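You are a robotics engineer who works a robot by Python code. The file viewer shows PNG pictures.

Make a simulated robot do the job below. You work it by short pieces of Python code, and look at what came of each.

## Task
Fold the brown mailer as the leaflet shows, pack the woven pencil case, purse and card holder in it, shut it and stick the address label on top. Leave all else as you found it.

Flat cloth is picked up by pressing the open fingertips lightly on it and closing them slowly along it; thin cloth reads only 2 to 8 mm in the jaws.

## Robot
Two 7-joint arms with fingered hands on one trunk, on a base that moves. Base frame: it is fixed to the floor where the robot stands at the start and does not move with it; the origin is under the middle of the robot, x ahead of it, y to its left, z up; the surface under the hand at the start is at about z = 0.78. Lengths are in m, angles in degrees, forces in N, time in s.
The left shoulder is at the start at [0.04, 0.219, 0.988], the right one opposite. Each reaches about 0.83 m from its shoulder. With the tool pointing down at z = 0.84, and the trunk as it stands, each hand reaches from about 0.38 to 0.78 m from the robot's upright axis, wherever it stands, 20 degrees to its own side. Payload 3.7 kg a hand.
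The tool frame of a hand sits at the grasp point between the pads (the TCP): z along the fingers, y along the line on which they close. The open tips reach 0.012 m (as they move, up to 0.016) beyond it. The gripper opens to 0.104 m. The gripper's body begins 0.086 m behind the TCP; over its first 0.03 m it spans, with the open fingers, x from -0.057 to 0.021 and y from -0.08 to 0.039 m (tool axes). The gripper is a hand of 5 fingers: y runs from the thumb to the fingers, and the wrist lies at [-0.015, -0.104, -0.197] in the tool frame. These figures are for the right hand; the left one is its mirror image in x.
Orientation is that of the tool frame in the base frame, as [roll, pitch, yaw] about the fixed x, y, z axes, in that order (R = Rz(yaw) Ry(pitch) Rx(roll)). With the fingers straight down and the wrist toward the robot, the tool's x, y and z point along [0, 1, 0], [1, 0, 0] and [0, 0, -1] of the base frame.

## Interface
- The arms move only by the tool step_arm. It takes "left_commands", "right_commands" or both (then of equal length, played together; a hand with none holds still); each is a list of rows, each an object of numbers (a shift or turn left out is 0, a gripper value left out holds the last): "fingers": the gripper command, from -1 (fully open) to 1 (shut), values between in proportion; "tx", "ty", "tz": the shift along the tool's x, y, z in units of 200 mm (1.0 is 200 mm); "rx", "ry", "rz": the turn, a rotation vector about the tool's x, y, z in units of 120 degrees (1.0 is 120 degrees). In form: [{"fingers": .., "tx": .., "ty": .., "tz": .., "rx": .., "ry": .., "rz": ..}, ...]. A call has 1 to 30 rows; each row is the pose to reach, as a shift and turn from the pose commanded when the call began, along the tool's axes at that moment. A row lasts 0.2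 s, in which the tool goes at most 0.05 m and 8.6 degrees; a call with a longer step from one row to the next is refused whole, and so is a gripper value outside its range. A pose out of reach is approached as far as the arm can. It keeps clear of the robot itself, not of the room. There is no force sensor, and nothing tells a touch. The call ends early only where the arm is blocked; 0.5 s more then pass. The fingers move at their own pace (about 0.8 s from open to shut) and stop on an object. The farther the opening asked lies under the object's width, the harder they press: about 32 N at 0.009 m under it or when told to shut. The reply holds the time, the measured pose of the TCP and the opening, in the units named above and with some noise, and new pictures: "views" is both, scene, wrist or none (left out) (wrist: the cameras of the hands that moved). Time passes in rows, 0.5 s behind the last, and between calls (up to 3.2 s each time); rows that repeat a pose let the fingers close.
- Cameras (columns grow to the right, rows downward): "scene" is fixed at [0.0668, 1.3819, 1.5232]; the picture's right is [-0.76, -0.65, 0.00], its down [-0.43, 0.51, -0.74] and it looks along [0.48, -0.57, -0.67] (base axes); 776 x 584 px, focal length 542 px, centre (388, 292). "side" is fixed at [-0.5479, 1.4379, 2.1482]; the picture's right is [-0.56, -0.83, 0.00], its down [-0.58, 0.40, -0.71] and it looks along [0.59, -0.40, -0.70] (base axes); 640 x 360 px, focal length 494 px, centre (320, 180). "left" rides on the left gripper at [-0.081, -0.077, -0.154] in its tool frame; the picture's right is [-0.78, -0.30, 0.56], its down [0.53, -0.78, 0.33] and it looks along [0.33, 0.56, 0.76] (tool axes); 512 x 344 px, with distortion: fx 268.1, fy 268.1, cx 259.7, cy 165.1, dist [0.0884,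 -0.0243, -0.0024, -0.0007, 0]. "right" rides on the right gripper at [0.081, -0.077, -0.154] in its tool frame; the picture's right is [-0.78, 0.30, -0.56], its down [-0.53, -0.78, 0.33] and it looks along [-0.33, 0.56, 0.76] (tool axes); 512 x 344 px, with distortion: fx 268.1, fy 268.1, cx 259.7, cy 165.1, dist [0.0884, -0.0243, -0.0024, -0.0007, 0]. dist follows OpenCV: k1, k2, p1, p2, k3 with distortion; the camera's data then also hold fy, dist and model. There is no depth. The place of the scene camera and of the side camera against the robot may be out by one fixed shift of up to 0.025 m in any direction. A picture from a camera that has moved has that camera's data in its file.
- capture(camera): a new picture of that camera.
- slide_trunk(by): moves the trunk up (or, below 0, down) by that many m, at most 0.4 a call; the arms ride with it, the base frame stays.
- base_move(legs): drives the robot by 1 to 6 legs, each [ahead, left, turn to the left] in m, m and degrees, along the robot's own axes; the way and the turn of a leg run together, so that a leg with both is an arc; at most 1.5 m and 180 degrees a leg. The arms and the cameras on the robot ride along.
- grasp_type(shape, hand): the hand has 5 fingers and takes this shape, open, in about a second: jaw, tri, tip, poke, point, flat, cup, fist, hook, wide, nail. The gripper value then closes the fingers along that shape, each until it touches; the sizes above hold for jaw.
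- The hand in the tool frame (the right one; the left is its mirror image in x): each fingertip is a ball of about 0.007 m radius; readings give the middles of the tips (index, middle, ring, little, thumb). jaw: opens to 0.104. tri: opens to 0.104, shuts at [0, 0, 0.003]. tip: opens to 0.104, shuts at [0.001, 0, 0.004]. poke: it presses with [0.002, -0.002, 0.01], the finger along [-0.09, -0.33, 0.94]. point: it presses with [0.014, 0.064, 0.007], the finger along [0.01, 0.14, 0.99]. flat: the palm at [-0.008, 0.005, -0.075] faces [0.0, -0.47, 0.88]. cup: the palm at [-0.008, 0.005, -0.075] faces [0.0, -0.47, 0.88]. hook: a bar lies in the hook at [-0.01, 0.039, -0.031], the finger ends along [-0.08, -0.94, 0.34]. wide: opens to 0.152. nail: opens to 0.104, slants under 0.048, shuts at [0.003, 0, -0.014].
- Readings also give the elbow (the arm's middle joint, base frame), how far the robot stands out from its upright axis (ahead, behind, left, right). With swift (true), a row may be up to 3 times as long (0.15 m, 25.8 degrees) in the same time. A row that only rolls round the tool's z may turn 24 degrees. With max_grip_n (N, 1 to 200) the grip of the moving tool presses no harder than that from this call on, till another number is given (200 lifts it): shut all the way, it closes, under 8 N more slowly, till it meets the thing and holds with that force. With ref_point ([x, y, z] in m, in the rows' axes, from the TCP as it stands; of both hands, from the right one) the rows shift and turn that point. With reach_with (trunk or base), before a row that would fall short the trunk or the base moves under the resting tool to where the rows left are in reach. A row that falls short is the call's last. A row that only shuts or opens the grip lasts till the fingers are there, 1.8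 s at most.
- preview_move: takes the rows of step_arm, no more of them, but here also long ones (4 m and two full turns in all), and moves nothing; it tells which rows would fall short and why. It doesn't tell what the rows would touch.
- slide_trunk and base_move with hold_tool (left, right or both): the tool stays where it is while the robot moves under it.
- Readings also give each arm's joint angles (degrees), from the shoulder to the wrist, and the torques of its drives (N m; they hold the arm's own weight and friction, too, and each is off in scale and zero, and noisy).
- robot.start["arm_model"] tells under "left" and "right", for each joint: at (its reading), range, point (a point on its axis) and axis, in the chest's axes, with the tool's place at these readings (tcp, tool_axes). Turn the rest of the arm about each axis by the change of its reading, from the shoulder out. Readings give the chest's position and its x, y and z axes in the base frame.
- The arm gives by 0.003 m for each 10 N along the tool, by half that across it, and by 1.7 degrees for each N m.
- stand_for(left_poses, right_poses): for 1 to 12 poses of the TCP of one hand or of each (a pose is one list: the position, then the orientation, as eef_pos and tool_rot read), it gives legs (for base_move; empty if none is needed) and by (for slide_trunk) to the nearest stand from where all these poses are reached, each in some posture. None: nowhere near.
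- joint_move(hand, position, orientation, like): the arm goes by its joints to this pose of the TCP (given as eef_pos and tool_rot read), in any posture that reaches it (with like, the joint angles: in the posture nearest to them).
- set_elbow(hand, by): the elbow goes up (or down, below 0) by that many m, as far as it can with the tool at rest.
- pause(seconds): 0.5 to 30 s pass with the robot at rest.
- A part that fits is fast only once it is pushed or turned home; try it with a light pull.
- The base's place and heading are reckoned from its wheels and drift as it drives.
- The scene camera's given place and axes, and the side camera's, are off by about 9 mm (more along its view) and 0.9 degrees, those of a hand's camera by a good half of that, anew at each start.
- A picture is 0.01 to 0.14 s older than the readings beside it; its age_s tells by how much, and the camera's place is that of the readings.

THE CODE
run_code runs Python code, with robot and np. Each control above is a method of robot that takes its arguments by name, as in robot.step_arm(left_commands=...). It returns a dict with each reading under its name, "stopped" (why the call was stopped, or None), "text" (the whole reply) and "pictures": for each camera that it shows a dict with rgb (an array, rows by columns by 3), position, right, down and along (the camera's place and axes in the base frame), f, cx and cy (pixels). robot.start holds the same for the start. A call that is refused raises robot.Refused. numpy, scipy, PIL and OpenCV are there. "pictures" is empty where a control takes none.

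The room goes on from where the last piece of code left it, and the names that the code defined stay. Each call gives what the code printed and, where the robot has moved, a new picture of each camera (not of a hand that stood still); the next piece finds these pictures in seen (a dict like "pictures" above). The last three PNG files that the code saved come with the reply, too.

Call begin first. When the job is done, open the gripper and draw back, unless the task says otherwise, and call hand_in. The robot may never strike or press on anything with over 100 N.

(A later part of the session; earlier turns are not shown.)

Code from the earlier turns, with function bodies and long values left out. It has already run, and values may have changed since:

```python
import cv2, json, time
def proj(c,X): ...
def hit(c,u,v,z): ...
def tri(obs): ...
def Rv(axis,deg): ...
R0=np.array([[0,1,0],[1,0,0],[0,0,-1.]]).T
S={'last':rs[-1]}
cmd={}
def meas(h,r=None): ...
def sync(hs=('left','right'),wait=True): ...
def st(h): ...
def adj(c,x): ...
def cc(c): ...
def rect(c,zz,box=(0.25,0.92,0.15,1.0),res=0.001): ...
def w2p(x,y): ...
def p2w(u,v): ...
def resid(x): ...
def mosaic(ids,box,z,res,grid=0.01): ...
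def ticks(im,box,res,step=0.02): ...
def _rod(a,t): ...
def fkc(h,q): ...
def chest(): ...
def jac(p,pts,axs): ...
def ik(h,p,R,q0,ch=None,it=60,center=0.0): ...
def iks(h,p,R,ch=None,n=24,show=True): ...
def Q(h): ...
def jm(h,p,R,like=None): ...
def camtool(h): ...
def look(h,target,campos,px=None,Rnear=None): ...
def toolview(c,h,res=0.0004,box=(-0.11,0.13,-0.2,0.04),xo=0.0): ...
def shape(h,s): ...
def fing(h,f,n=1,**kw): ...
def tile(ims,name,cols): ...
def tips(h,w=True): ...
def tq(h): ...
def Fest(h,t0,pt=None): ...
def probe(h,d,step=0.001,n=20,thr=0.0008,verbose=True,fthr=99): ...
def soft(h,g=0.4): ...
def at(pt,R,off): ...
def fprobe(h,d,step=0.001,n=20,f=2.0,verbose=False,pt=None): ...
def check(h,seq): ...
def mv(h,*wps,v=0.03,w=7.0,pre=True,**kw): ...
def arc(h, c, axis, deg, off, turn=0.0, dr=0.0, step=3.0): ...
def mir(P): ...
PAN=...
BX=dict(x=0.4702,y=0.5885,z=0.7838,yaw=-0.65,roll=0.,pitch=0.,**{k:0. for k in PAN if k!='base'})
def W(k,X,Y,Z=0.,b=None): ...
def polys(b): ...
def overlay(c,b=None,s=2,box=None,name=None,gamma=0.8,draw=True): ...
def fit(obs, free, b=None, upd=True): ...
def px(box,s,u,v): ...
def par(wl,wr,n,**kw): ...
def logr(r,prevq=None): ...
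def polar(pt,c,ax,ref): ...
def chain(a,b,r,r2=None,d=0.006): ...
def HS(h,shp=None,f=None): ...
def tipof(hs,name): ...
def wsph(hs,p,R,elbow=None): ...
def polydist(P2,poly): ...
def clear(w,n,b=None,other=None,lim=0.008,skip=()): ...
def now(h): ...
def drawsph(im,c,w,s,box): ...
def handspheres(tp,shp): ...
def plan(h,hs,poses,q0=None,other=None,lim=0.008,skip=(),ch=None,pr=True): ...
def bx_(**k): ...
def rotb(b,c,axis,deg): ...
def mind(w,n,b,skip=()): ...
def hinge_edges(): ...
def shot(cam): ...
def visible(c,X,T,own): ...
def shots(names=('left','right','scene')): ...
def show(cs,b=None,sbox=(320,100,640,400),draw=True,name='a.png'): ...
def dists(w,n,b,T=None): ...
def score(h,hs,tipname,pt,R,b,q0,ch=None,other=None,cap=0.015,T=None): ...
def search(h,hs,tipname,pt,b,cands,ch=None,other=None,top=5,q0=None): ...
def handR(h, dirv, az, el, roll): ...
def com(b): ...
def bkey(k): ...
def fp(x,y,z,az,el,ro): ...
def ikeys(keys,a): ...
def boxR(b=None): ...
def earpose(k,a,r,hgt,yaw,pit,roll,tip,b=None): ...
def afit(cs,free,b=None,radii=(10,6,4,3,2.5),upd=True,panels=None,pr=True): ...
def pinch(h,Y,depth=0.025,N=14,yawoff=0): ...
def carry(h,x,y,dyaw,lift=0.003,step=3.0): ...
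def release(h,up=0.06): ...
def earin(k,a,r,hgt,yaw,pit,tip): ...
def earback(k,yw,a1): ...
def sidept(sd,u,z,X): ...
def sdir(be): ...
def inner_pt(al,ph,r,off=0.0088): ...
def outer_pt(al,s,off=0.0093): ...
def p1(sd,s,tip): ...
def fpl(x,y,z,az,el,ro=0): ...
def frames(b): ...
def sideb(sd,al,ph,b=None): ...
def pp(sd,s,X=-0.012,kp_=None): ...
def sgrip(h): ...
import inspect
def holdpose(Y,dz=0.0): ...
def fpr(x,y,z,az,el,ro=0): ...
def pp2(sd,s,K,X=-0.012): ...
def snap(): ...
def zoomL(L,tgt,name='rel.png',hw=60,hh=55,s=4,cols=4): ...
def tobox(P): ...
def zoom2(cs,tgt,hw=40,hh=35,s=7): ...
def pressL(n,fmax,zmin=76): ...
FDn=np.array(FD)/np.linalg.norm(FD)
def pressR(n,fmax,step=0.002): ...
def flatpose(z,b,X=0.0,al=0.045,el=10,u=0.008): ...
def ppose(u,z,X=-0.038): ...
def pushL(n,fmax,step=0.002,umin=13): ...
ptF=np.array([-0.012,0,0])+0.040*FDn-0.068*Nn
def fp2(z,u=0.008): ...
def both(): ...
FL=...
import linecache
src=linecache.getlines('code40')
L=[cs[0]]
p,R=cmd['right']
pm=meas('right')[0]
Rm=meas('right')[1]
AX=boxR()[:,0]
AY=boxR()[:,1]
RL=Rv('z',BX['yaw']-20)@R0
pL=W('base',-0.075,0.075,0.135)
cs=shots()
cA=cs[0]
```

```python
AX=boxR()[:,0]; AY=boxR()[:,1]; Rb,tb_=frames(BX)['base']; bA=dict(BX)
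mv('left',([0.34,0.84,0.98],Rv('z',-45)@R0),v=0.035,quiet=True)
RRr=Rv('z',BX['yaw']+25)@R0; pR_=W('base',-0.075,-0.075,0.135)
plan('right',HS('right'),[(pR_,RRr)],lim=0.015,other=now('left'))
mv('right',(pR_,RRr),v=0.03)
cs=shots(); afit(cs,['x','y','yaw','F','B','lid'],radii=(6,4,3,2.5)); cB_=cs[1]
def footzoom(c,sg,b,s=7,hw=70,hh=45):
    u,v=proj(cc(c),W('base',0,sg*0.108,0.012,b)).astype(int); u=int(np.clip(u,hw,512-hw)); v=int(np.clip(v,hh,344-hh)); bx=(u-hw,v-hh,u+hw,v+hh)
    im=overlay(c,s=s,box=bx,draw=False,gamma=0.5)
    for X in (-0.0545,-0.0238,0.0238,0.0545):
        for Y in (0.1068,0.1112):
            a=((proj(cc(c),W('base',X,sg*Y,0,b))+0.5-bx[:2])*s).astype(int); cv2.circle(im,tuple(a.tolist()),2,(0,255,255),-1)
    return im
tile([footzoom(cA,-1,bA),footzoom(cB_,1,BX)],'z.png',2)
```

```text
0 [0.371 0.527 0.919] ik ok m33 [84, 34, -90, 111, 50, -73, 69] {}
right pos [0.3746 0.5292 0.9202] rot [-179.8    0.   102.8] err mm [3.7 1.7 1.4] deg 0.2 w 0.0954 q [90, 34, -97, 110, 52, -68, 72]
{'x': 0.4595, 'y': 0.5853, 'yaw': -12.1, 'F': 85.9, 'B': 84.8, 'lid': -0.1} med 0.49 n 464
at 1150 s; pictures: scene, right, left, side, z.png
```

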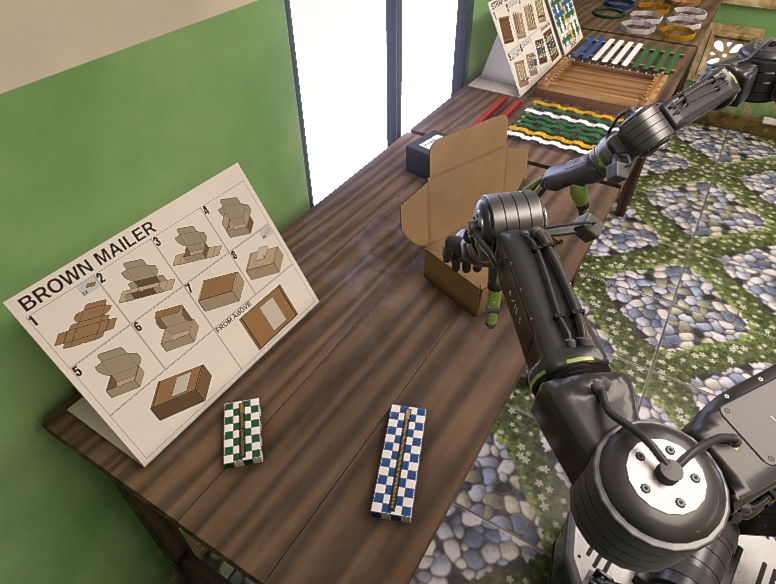

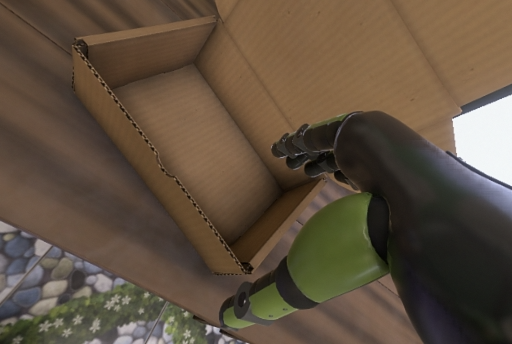

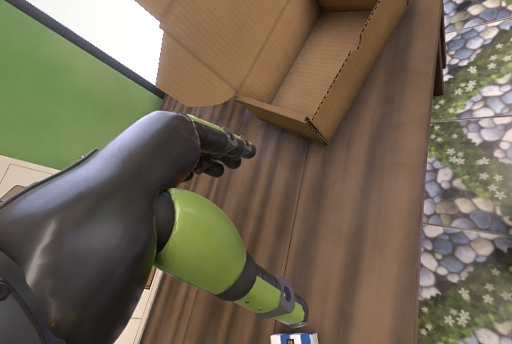

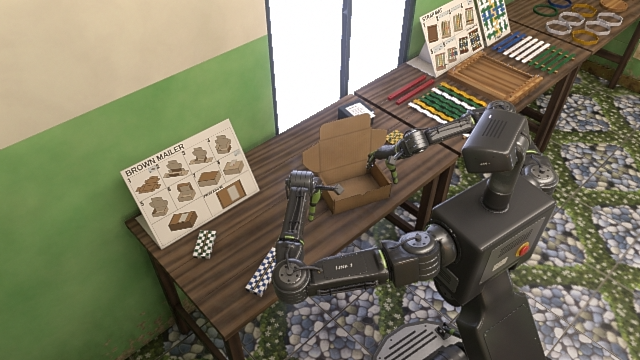

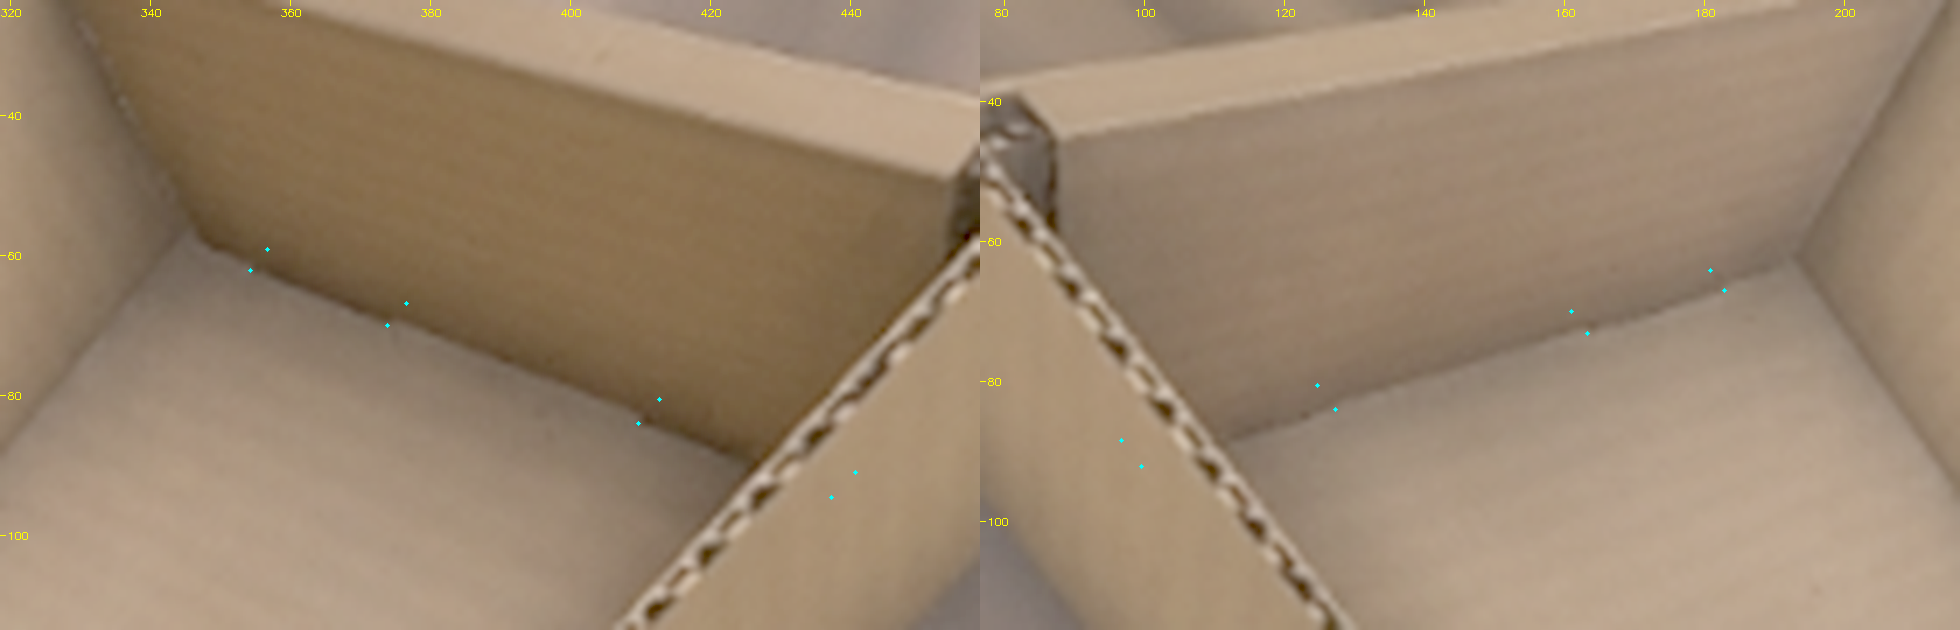

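```python
print(PAN['wL'][3]); print(PAN['tuck'][3])
mv('right',([0.33,0.40,0.99],Rv('z',40)@R0),v=0.035,quiet=True)
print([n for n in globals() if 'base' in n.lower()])
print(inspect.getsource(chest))
r=robot.base_move(legs=[[0.09,0.0,0.0]]); S['last']=r; print(r['stopped'],r['robot x, y, heading']); sync(); st('left'); st('right')
cs=shots(); b=afit(cs,['x','y','yaw'],radii=(6,4,3,2.5),upd=False); show(cs,BX)
```

```text
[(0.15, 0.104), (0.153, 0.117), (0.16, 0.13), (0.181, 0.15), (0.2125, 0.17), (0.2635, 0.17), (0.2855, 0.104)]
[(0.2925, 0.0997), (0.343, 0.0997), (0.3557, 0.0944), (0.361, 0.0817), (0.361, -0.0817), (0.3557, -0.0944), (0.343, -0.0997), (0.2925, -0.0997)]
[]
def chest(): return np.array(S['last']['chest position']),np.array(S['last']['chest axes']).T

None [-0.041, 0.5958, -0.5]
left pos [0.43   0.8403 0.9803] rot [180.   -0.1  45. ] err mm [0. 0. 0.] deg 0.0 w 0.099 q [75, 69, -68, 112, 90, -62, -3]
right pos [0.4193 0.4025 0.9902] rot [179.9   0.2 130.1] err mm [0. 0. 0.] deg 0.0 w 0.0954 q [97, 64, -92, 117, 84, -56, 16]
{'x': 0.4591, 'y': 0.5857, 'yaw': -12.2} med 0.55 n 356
at 1155 s; pictures: scene, right, left, side, a.png
```

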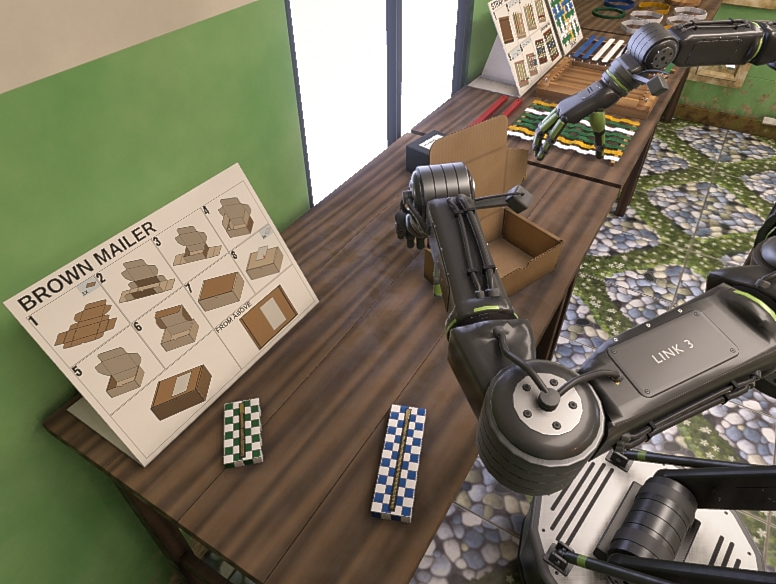

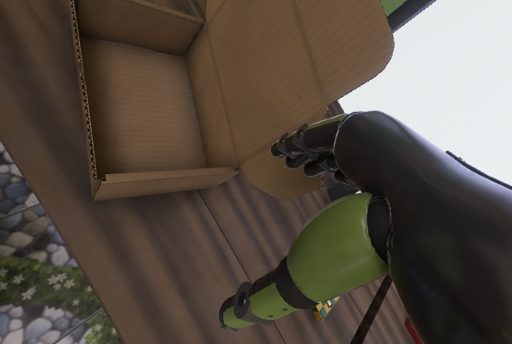

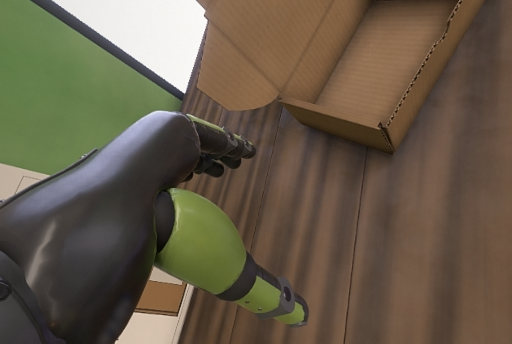

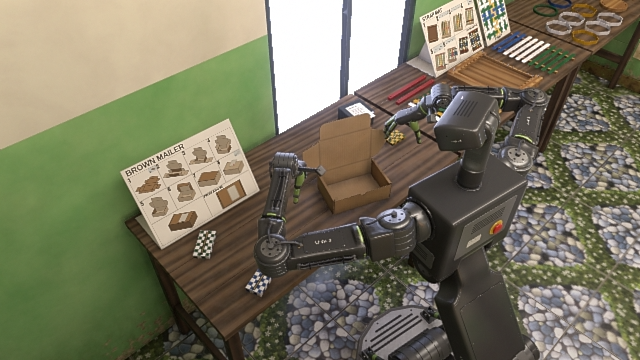

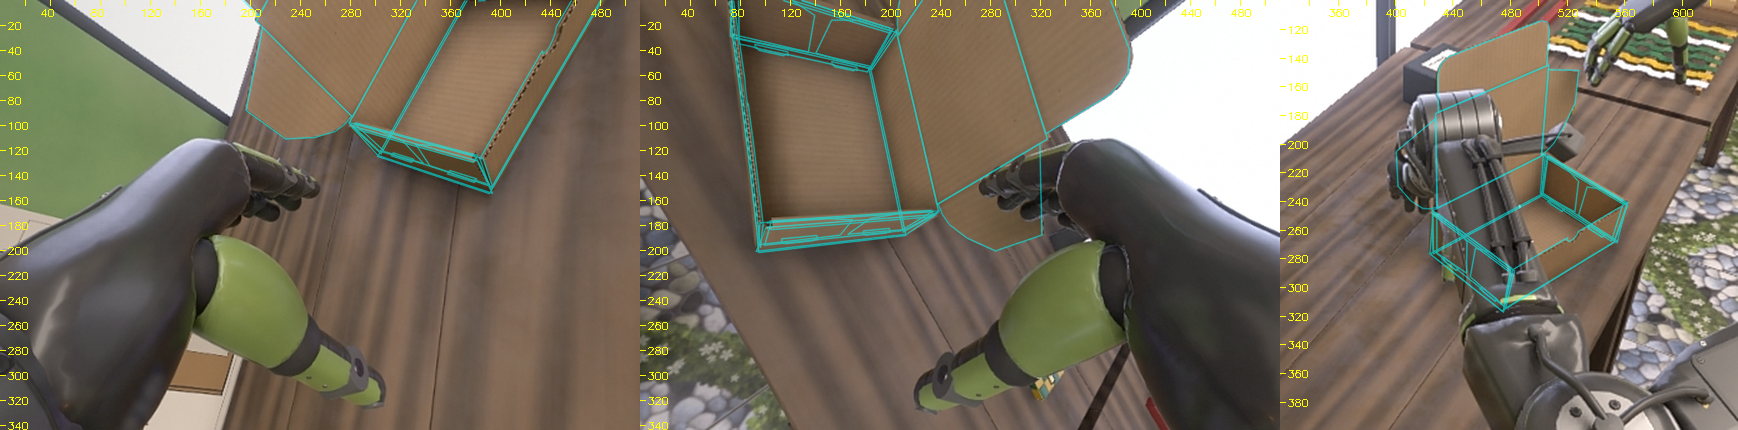

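```python
def holdp(h,Y,dz=0.0,yo=0,X=-0.022):
    R=boxR()@Rv('z',yo)@Rv('y',4)@R0; return at(W('base',X,Y,0.007+dz),R,tipof(HS(h,'jaw',-1),'middleT')),R
def shake(h,a,tilt,roll):
    sg=1 if h=='left' else -1
    Rh=np.array([[0,0,-sg],[1,0,0],[0,-sg,0]],float).T
    return boxR()@Rv('z',sg*a)@Rv('x',sg*tilt)@Rv('y',roll)@Rh
def wingb(sd,w,lid): return dict(BX,lid=lid,**{'w'+sd:w})
def wingpt(sd,w,lid,r=0.047,Xl=0.222,gap=0): return W('w'+sd,Xl,(1 if sd=='L' else -1)*(0.104+r),-0.0098-gap,wingb(sd,w,lid))
print(shake('left',0,20,0)@[0,0,1], shake('right',0,20,0)@[0,0,1], np.linalg.det(shake('right',0,20,0)))
wh=plan('right',HS('right','jaw',-1),[holdp('right',-0.035,0.1,15),holdp('right',-0.035,0,15)],skip=('base','table'),lim=0.012)[-1]
hsP=HS('left','point',-1)
for w,lid in [(-8,0),(45,10),(90,4),(130,-10)]:
    print(w); cands=[((a,t,r),shake('left',a,t,r)) for a in (-10,5,20,35,50) for t in (10,25,40) for r in (-20,0,20,40)]
    o=search('left',hsP,'indexT',wingpt('L',w,lid),wingb('L',max(w,0),lid),cands,other=wh,top=8,q0=np.array([60,40,-70,90,100,-40,-30.]))
```

```text
[-0.1963 -0.919  -0.342 ] [ 0.1963  0.919  -0.342 ] 0.9999999999999992
0 [0.372 0.564 0.9  ] ik ok m22 [90, 25, -101, 122, 51, -84, 98] {}
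1 [0.372 0.564 0.8  ] ik ok m29 [68, 26, -97, 115, 31, -84, 92] {}
-8
  1.46 (-10, 25, -20) (np.str_('thumbT'), 'wL', 6) 34 [52, 25, -30, 36, 122, -79, -37] 0.0
  1.43 (-10, 10, 0) (np.str_('thumbT'), 'wL', 6) 41 [45, 29, -30, 50, 123, -72, -7] 0.0
  1.34 (-10, 40, -20) (np.str_('thumbT'), 'wL', 6) 45 [54, 32, -42, 51, 119, -70, -33] 0.0
  1.31 (-10, 25, 0) (np.str_('thumbT'), 'wL', 5) 43 [49, 36, -42, 61, 121, -63, -5] 0.0
  1.23 (-10, 40, 0) (np.str_('thumbT'), 'wL', 5) 50 [57, 43, -55, 71, 114, -55, 0] 0.0
  1.07 (-10, 10, 20) (np.str_('thumbT'), 'wL', 4) 42 [50, 38, -44, 62, 122, -65, 20] 0.0
  1.06 (-10, 40, 20) (np.str_('thumbT'), 'wL', 4) 60 [68, 47, -69, 80, 104, -52, 35] 0.0
  0.96 (-10, 10, -20) (np.str_('thumbT'), 'wL', 6) 6 [59, 15, -20, 8, 121, -92, -45] 0.001
45
  1.50 (20, 25, 0) (np.str_('thumbT'), 'wL', 8) 32 [83, 60, -115, 110, 130, 14, 24] 0.0
  1.50 (20, 40, -20) (np.str_('thumbT'), 'wL', 9) 38 [53, 62, -74, 106, 73, -8, 45] 0.0
  1.50 (-10, 40, 0) (np.str_('thumbT'), 'wL', 8) 49 [52, 53, -56, 87, 115, -49, 5] 0.0
  1.50 (-10, 25, 20) (np.str_('thumbT'), 'wL', 7) 47 [54, 54, -59, 88, 117, -50, 30] 0.0
  1.50 (5, 25, 0) (np.str_('thumbT'), 'wL', 9) 46 [37, 55, -50, 96, 118, -30, 14] 0.0
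  1.50 (5, 40, -20) (np.str_('thumbT'), 'wL', 11) 47 [38, 52, -46, 91, 117, -38, -12] 0.0
  1.50 (20, 10, 0) (np.str_('thumbT'), 'wL', 10) 41 [21, 51, -42, 103, 117, -9, 18] 0.0
  1.50 (5, 10, 20) (np.str_('thumbT'), 'wL', 8) 44 [40, 56, -52, 97, 120, -31, 38] 0.0
90
  1.50 (20, 40, -20) (np.str_('thumbT'), 'wL', 19) 33 [40, 58, -60, 111, 54, -16, 60] 0.0
  1.50 (20, 10, 20) (np.str_('thumb3'), 'wL', 20) 25 [88, 57, -121, 115, 139, 19, 43] 0.0
  1.50 (20, 25, 0) (np.str_('thumb3'), 'wL', 19) 29 [26, 52, -44, 115, 46, -24, 84] 0.0
  1.50 (5, 40, 20) (np.str_('thumbT'), 'wL', 11) 31 [63, 57, -71, 113, 68, -44, 86] 0.0
  1.50 (-10, 40, 40) (np.str_('thumb3'), 'wL', 8) 41 [74, 51, -75, 103, 87, -59, 79] 0.0
  1.50 (5, 40, 0) (np.str_('thumb3'), 'wL', 20) 36 [59, 60, -74, 108, 83, -25, 51] 0.0
  1.50 (5, 25, 40) (np.str_('thumb3'), 'wL', 11) 36 [69, 56, -75, 108, 84, -44, 98] 0.0
  1.50 (35, 25, -20) (np.str_('ring1'), 'sL', 34) 30 [55, 57, -92, 114, 133, 33, -8] 0.0
130
  1.50 (20, 40, -20) (np.str_('ring1'), 'sL', 52) 35 [42, 51, -59, 109, 48, -22, 64] 0.0
  1.50 (35, 40, -20) (np.str_('thumb2'), 'wL', 39) 27 [22, 35, -37, 117, 18, -44, 76] 0.0
  1.50 (5, 40, 40) (np.str_('thumb3'), 'wL', 28) 38 [70, 42, -70, 106, 68, -66, 108] 0.0
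  1.50 (20, 25, 0) (np.str_('little1'), 'sL', 43) 32 [30, 44, -45, 112, 41, -30, 86] 0.0
  1.50 (35, 25, 0) (np.str_('little1'), 'sL', 42) 25 [14, 22, -28, 119, 14, -49, 89] 0.0
  1.50 (20, 40, 40) (np.str_('thumb3'), 'wL', 20) 33 [61, 34, -59, 111, 51, -81, 125] 0.0
  1.50 (20, 40, 0) (np.str_('thumb2'), 'wL', 41) 28 [44, 47, -55, 116, 38, -45, 91] 0.0
  1.50 (-10, 40, 40) (np.str_('thumb2'), 'wL', 35) 46 [76, 44, -75, 98, 85, -60, 82] 0.0
at 1155 s; pictures: none, as the robot has not moved
```

```python
KW=[(-10,0,0.052,-10,35),(0,0,0.052,-10,35),(20,5,0.051,-7,35),(45,9,0.049,0,35),(70,8,0.047,6,35),(90,4,0.046,10,33),(110,-2,0.045,13,32),(135,-9,0.044,15,30)]
def wpose(sd,w,tip,gap=0,r=None,lid=None,Xl=0.222):
    h='left' if sd=='L' else 'right'; _,l,r_,a,t=ikeys(KW,w); l=l if lid is None else lid; R=shake(h,a,t,0)
    return at(wingpt(sd,w,l,r or r_,Xl,gap),R,tip),R,wingb(sd,w,l)
tP=tipof(hsP,'indexT')
app=[(*wpose('L',0,tP,0.010,0.12,Xl=0.27)[:2],BX),(*wpose('L',0,tP,0.008,0.095)[:2],BX),(*wpose('L',0,tP,0.005)[:2],BX)]
ws=plan('left',hsP,app+[wpose('L',w,tP) for w in (0,20,45,70,90,110,135)],other=wh,lim=0.006)
for w_,n_ in ws[:3]:
    d=np.hypot(np.maximum(0.63-w_[:,0],0),np.maximum(0.87-w_[:,1],0))-w_[:,3]; print('leaflet',round(d.min(),3),n_[d.argmin()])
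p,R=holdp('right',-0.035,0.10,15); mv('right',(p,R,-1.0),v=0.03,quiet=True)
p,R=holdp('right',-0.035,0.008,15); mv('right',(p,R),v=0.02,quiet=True); soft('right'); mv('right',(p,R),quiet=True)
fprobe('right',[0,0,-1],0.0015,16,16,pt=1); print([tobox(t) for t in tips('right')])
shape('left','point')
```

```text
0 [0.558 0.812 0.965] ik ok m39 [57, 38, -35, 54, 108, -76, -5] {}
1 [0.547 0.789 0.917] ik ok m41 [49, 34, -27, 57, 102, -74, -6] {}
2 [0.535 0.748 0.918] ik ok m45 [45, 32, -26, 67, 97, -70, 1] {'wL:indexT': 4, 'wL:index2': 5, 'wL:index3': 5}
3 [0.53  0.749 0.918] ik ok m44 [44, 33, -25, 68, 97, -71, 2] {'wL:indexT': -1, 'wL:index2': 0, 'wL:index3': 0}
4 [0.504 0.75  0.919] ik ok m48 [37, 36, -23, 80, 95, -67, 9] {'wL:indexT': -1, 'wL:index2': 5, 'wL:index3': 1}
5 [0.476 0.738 0.917] ik ok m49 [27, 40, -21, 95, 88, -58, 22] {'wL:indexT': -1, 'wL:index3': 2}
6 [0.459 0.717 0.917] ik ok m39 [22, 42, -22, 105, 78, -51, 36] {'wL:indexT': -1, 'wL:index3': 3}
7 [0.456 0.697 0.92 ] ik ok m34 [21, 41, -23, 110, 69, -48, 46] {'wL:indexT': -1, 'wL:index3': 4}
8 [0.461 0.676 0.924] ik ok m33 [21, 38, -25, 111, 61, -47, 54] {'wL:indexT': -1, 'wL:index3': 4}
9 [0.474 0.653 0.925] ik ok m34 [23, 33, -27, 110, 55, -46, 58] {'wL:indexT': -1, 'wL:index3': 3}
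leaflet 0.008 palm
leaflet 0.021 palm
leaflet 0.045 palm
right touch [0.4, 0.6, -0.2, -0.3, 1.1, 4.3, 5.3, 8.7, 10.7, 12.7, 15.5, 15.1, 15.9, 17.2] F [ 3.1  1.8 17.2]
[array([-21.9, 104.4,   6.6]), array([-14.3,  89.6,   6.4]), array([-12.5,  72.4,  10. ]), array([-10.3,  56.8,  28.9]), array([-134.5,   65.9,   10.4])]
at 1172 s; pictures: scene, right, left, side
```

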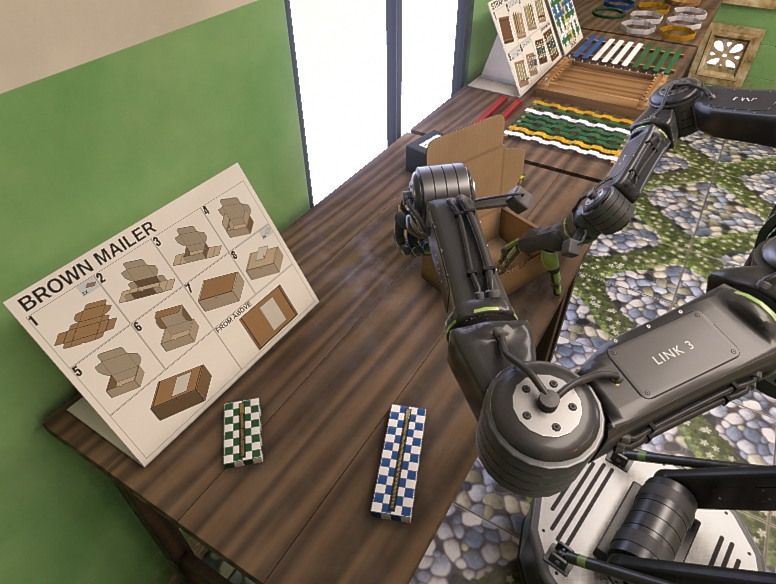

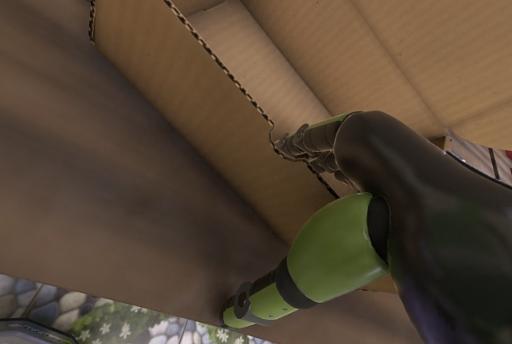

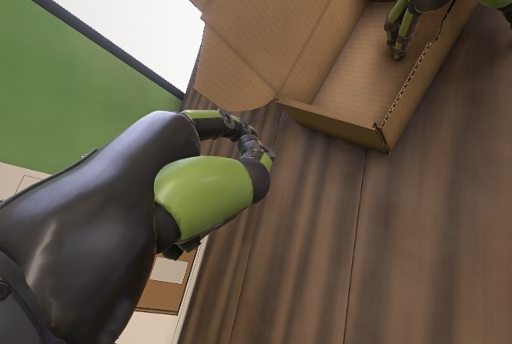

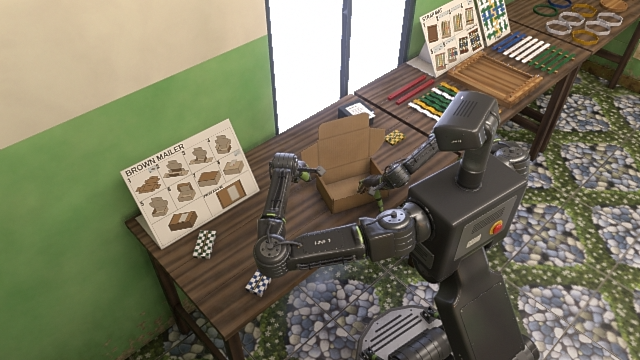

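```python
cs=shots(); afit(cs,['x','y','yaw'],radii=(8,5,3,2.5)); AX=boxR()[:,0]; AY=boxR()[:,1]; Rb,tb_=frames(BX)['base']
sc=cc(cs[2]); sd_=cc(shot('side'))
LB=[hit(sc,319,302,0.7805),hit(sc,146,465,0.7805)]; LT=[tri([(sc,238,163),(sd_,230,119)])[0],tri([(sc,4,302),(sd_,120,172)])[0]]
print(np.round(LB,3),np.round(LT,3))
LP=np.array([LB[0]*(1-s)*(1-t)+LB[1]*s*(1-t)+LT[0]*(1-s)*t+LT[1]*s*t for s in np.linspace(0,1,30) for t in np.linspace(0,1,20)])
def leafd(w): D=np.linalg.norm(w[0][:,None,:3]-LP[None],axis=-1).min(1)-w[0][:,3]; return round(D.min(),3),str(w[1][D.argmin()])
hsP=HS('left'); tP=tipof(hsP,'indexT')
app=[(wpose('L',0,tP,0.008,0.10)[0]-0.05*AX+[0,0,0.02],wpose('L',0,tP)[1],BX),(*wpose('L',0,tP,0.008,0.09)[:2],BX),(*wpose('L',0,tP,0.005)[:2],BX)]
ws=plan('left',hsP,[cmd['left']]+app,other=now('right'),lim=0.008); print([leafd(w) for w in ws])
```

```text
{'x': 0.4647, 'y': 0.5882, 'yaw': -11.9} med 0.33 n 187
[[0.671 0.875 0.78 ]
 [0.617 1.289 0.78 ]] [[0.824 0.889 1.035]
 [0.754 1.312 1.05 ]]
0 [0.43 0.84 0.98] ik ok m33 [74, 68, -67, 111, 90, -63, -4] {}
1 [0.501 0.808 0.936] ik ok m46 [44, 45, -32, 72, 110, -69, -1] {}
2 [0.548 0.788 0.916] ik ok m41 [49, 33, -28, 56, 101, -74, -6] {}
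3 [0.537 0.751 0.917] ik ok m44 [46, 32, -26, 65, 97, -71, 0] {'wL:indexT': 4, 'wL:index2': 4, 'wL:index3': 4}
[(np.float64(0.287), 'indexT'), (np.float64(0.174), 'palm'), (np.float64(0.127), 'palm'), (np.float64(0.142), 'palm')]
at 1175 s; pictures: none, as the robot has not moved
```

```python
mv('left',app[0][:2],v=0.025,w=7); print(S['last']['left_elbow'])
mv('left',app[1][:2],app[2][:2],v=0.015); print(S['last']['left_elbow'])
cs=shots(); show(cs,BX,name='b.png')
mv('left',*[wpose('L',w,tP)[:2] for w in np.arange(0,46,5)],v=0.008,w=4)
cs=shots(); b=afit(cs,['wL','lid','B'],b=wingb('L',45,9),upd=False); show(cs,b)
```

```text
left pos [0.5015 0.8081 0.9366] rot [179.8  54.9  67.8] err mm [0.1 0.4 0.1] deg 0.2 w 0.096 q [57, 54, -59, 73, 130, -58, -8]
[0.1805, 1.06, 1.0599]
left pos [0.5367 0.7507 0.916 ] rot [179.9  54.9  68. ] err mm [-0.8 -0.3 -0.8] deg 0.1 w 0.096 q [60, 44, -62, 65, 127, -54, -7]
[0.218, 1.0197, 1.0457]
left pos [0.4778 0.7424 0.9168] rot [179.7  55.4  78.3] err mm [-0.4  2.1  0.7] deg 0.7 w 0.0 q [56, 59, -70, 94, 120, -30, 12]
{'wL': 37.3, 'lid': -3.7, 'B': 95.5} med 0.96 n 262
at 1186 s; pictures: scene, left, side, b.png, a.png
```

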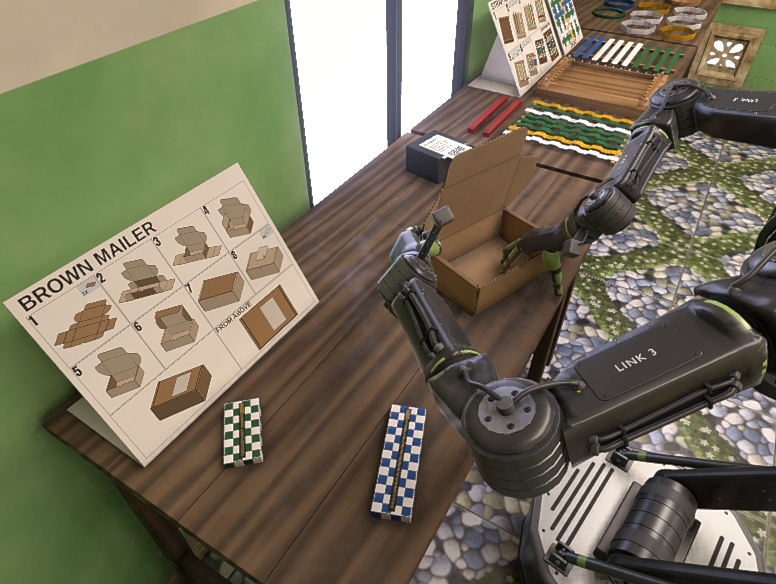

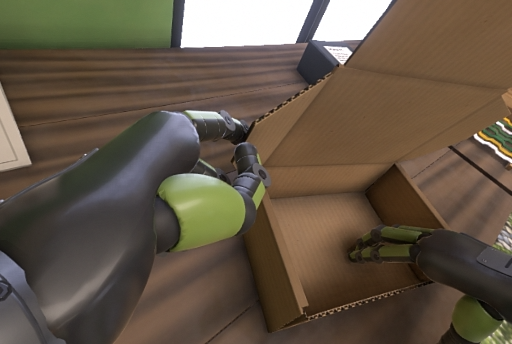

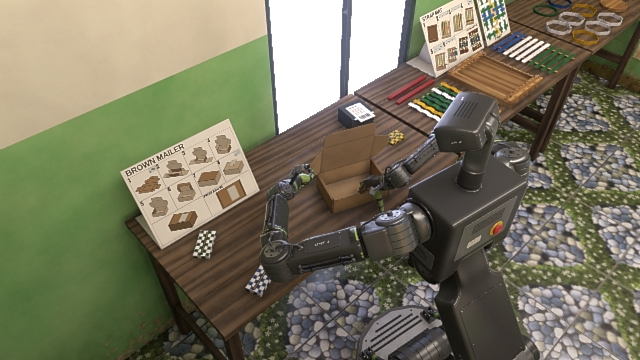

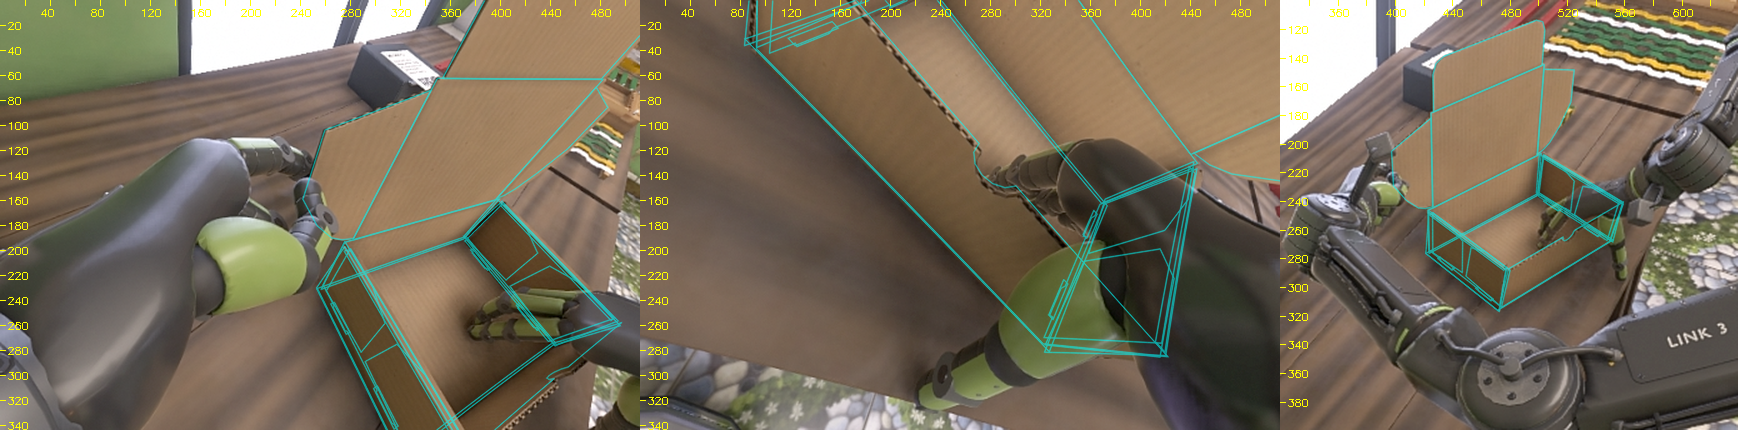

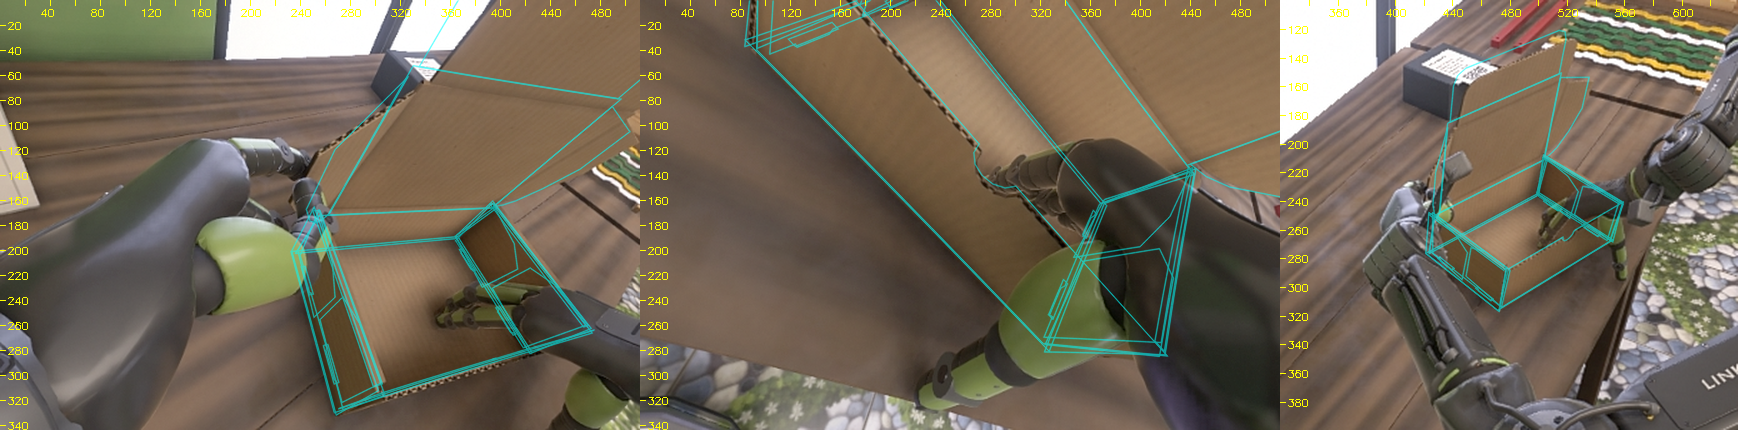

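```python
b=fit([(cs[0],'wL',0.2635,0.17,255,122),(cs[0],'wL',0.2855,0.104,337,69),(cs[0],'lid',0.148,-0.104,391,166),(cs[0],'lid',0.2925,-0.104,503,90)],['wL','lid','B'],b=dict(BX,wL=25,lid=15,B=88),upd=False)
b=afit(cs,['wL','lid','B','tuck'],b=b,upd=False,radii=(5,3,2.5)); show(cs,b)
def tipin(h,panel,b): R,t=frames(b)[panel]; return np.round((tips(h)-t)@R*1000,1)
print(tipin('left','wL',b))
```

```text
{'wL': 26.248, 'lid': 3.4915, 'B': 94.0504} res [0.7 5.9 1.8 3.4]
{'wL': 25.1, 'lid': 5.1, 'B': 93.8, 'tuck': -0.3} med 0.62 n 335
[[222.1 148.4  -8.8]
 [245.9 230.9  28.2]
 [238.  244.4  25.6]
 [230.3 255.4  23.2]
 [246.9 178.2  10.2]]
at 1186 s; pictures: a.png
```

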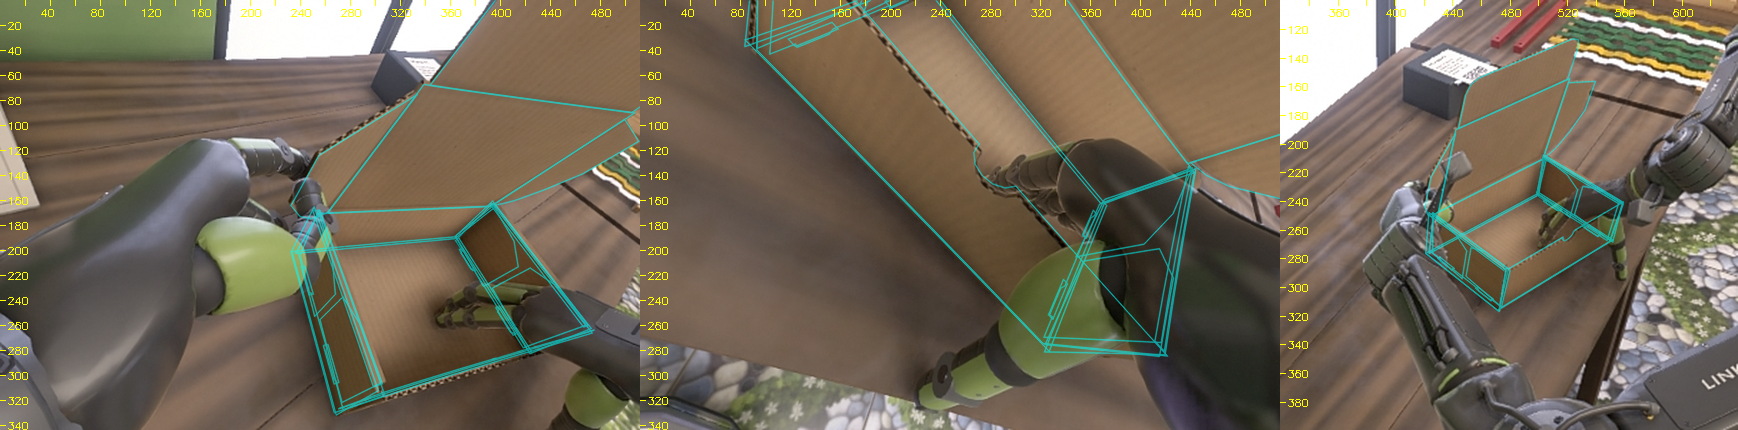

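```python
KW=[(-10,0,0.052,-10,35),(0,0,0.052,-10,35),(20,10,0.051,-7,35),(45,14,0.049,0,35),(60,17,0.047,4,35),(75,15,0.046,7,35),(90,9,0.046,10,33),(110,0,0.045,13,32),(135,-8,0.044,15,30)]
mv('left',*[wpose('L',w,tP)[:2] for w in np.arange(50,76,5)],v=0.008,w=4)
cs=shots(); b=afit(cs,['wL','lid','B'],b=dict(BX,wL=66,lid=6,B=93),upd=False,radii=(14,9,6,4,3)); show(cs,b,name='b.png'); print(tipin('left','wL',b)[0])
mv('left',*[wpose('L',w,tP)[:2] for w in np.arange(80,101,5)],v=0.008,w=4)
cs=shots(); b=afit(cs,['wL','lid','B'],b=dict(BX,wL=98,lid=2,B=87),upd=False,radii=(14,9,6,4,3)); show(cs,b); print(tipin('left','wL',b)[0])
```

```text
left pos [0.4522 0.718  0.911 ] rot [179.7  55.1  85.3] err mm [0.4 1.3 1.1] deg 0.5 w 0.0959 q [63, 63, -84, 107, 92, -15, 46]
{'wL': 66.1, 'lid': 11.6, 'B': 89.6} med 0.75 n 313
[221.2 146.2  -5.7]
left pos [0.4558 0.6932 0.9185] rot [-179.7   57.5   90.3] err mm [0.1 3.2 0. ] deg 0.5 w 0.0959 q [57, 60, -77, 111, 60, -17, 79]
{'wL': 93.1, 'lid': -3.5, 'B': 92.7} med 0.74 n 314
[220.8 142.7  -6.9]
at 1193 s; pictures: scene, left, side, b.png, a.png
```

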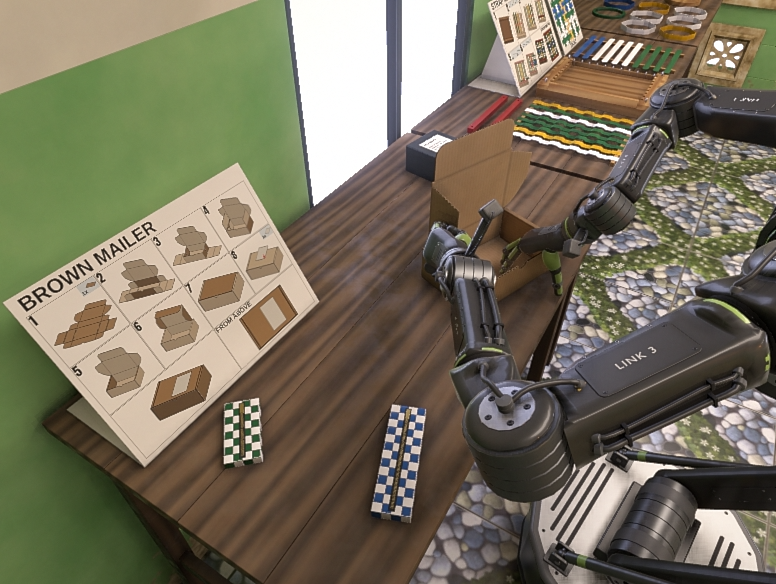

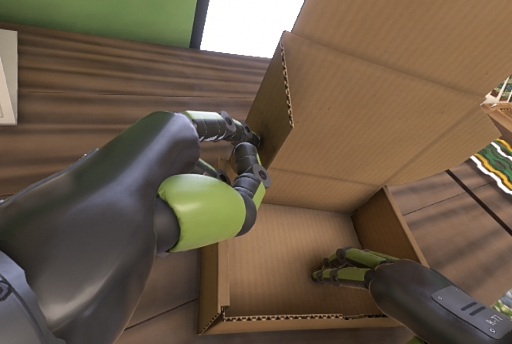

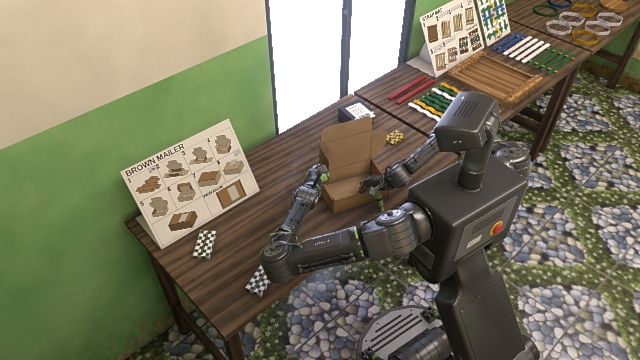

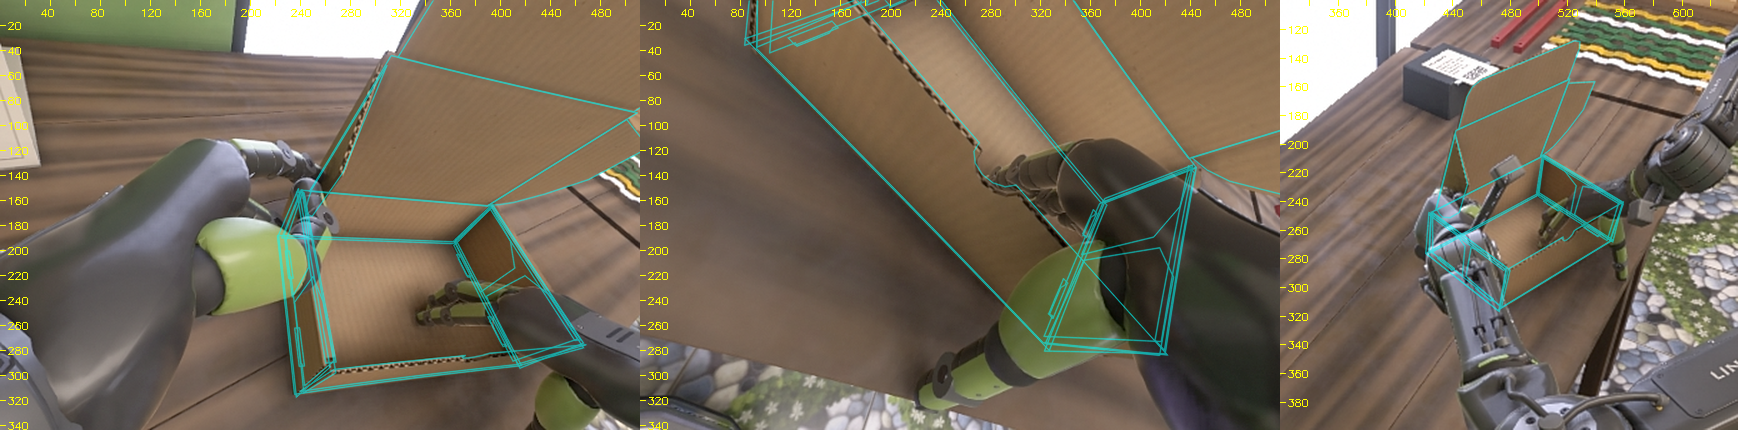

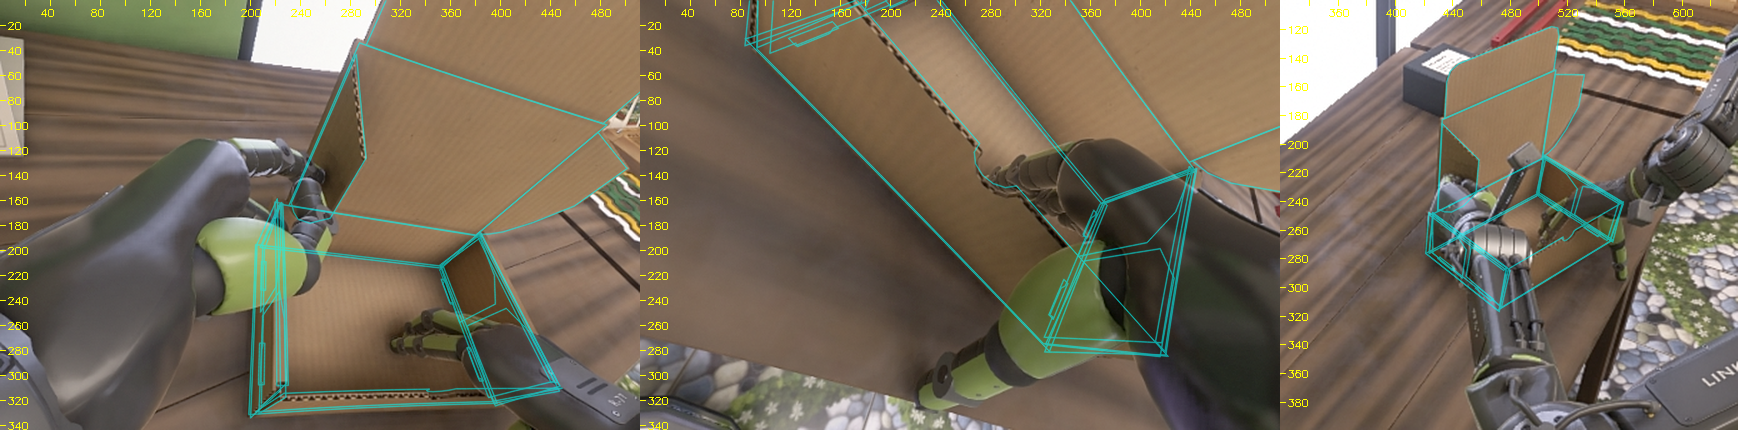

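```python
KW=[(-10,0,0.052,-10,35),(0,0,0.052,-10,35),(20,10,0.051,-7,35),(45,14,0.049,0,35),(60,17,0.047,4,35),(75,15,0.046,7,35),(90,9,0.046,10,33),(110,2,0.046,13,32),(135,-4,0.045,15,30),(150,-7,0.045,17,30)]
print(plan('left',hsP,[wpose('L',140,tP)],other=now('right'),lim=0.005) and '')
mv('left',*[wpose('L',w,tP)[:2] for w in np.arange(105,141,5)],v=0.008,w=4)
cs=shots(); b=afit(cs,['wL','lid','B'],b=dict(BX,wL=127,lid=-6,B=85),upd=False,radii=(14,9,6,4,3)); show(cs,b,name='b.png'); print(tipin('left','wL',b)[0])
mv('left',*[wpose('L',w,tP)[:2] for w in np.arange(130,89,-10)],v=0.012,w=5,quiet=True)
mv('left',(cmd['left'][0]+0.03*AY,None),v=0.012)
cs=shots(); b=afit(cs,['wL','lid','B','x','y','yaw'],b=dict(BX,wL=90,lid=0,B=86),upd=True,radii=(14,9,6,4,3)); show(cs,b)
```

```text
0 [0.473 0.651 0.923] ik ok m34 [46, 50, -63, 110, 44, -25, 90] {'wL:indexT': -1, 'wL:index3': 3}

left pos [0.4735 0.6525 0.9241] rot [179.7  59.9  93.8] err mm [0.8 1.4 1.4] deg 0.4 w 0.0002 q [48, 51, -66, 110, 42, -25, 93]
{'wL': 135.9, 'lid': -6.0, 'B': 85.1} med 0.50 n 309
[222.1 150.9  -9.4]
left pos [0.4576 0.7313 0.9147] rot [-179.7   56.8   88.4] err mm [-0.8  1.1 -0. ] deg 0.3 w 0.096 q [69, 65, -91, 107, 97, -10, 45]
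{'wL': 96.5, 'lid': -6.9, 'B': 88.4, 'x': 0.464, 'y': 0.5884, 'yaw': -11.4} med 0.63 n 345
at 1202 s; pictures: scene, left, side, b.png, a.png
```

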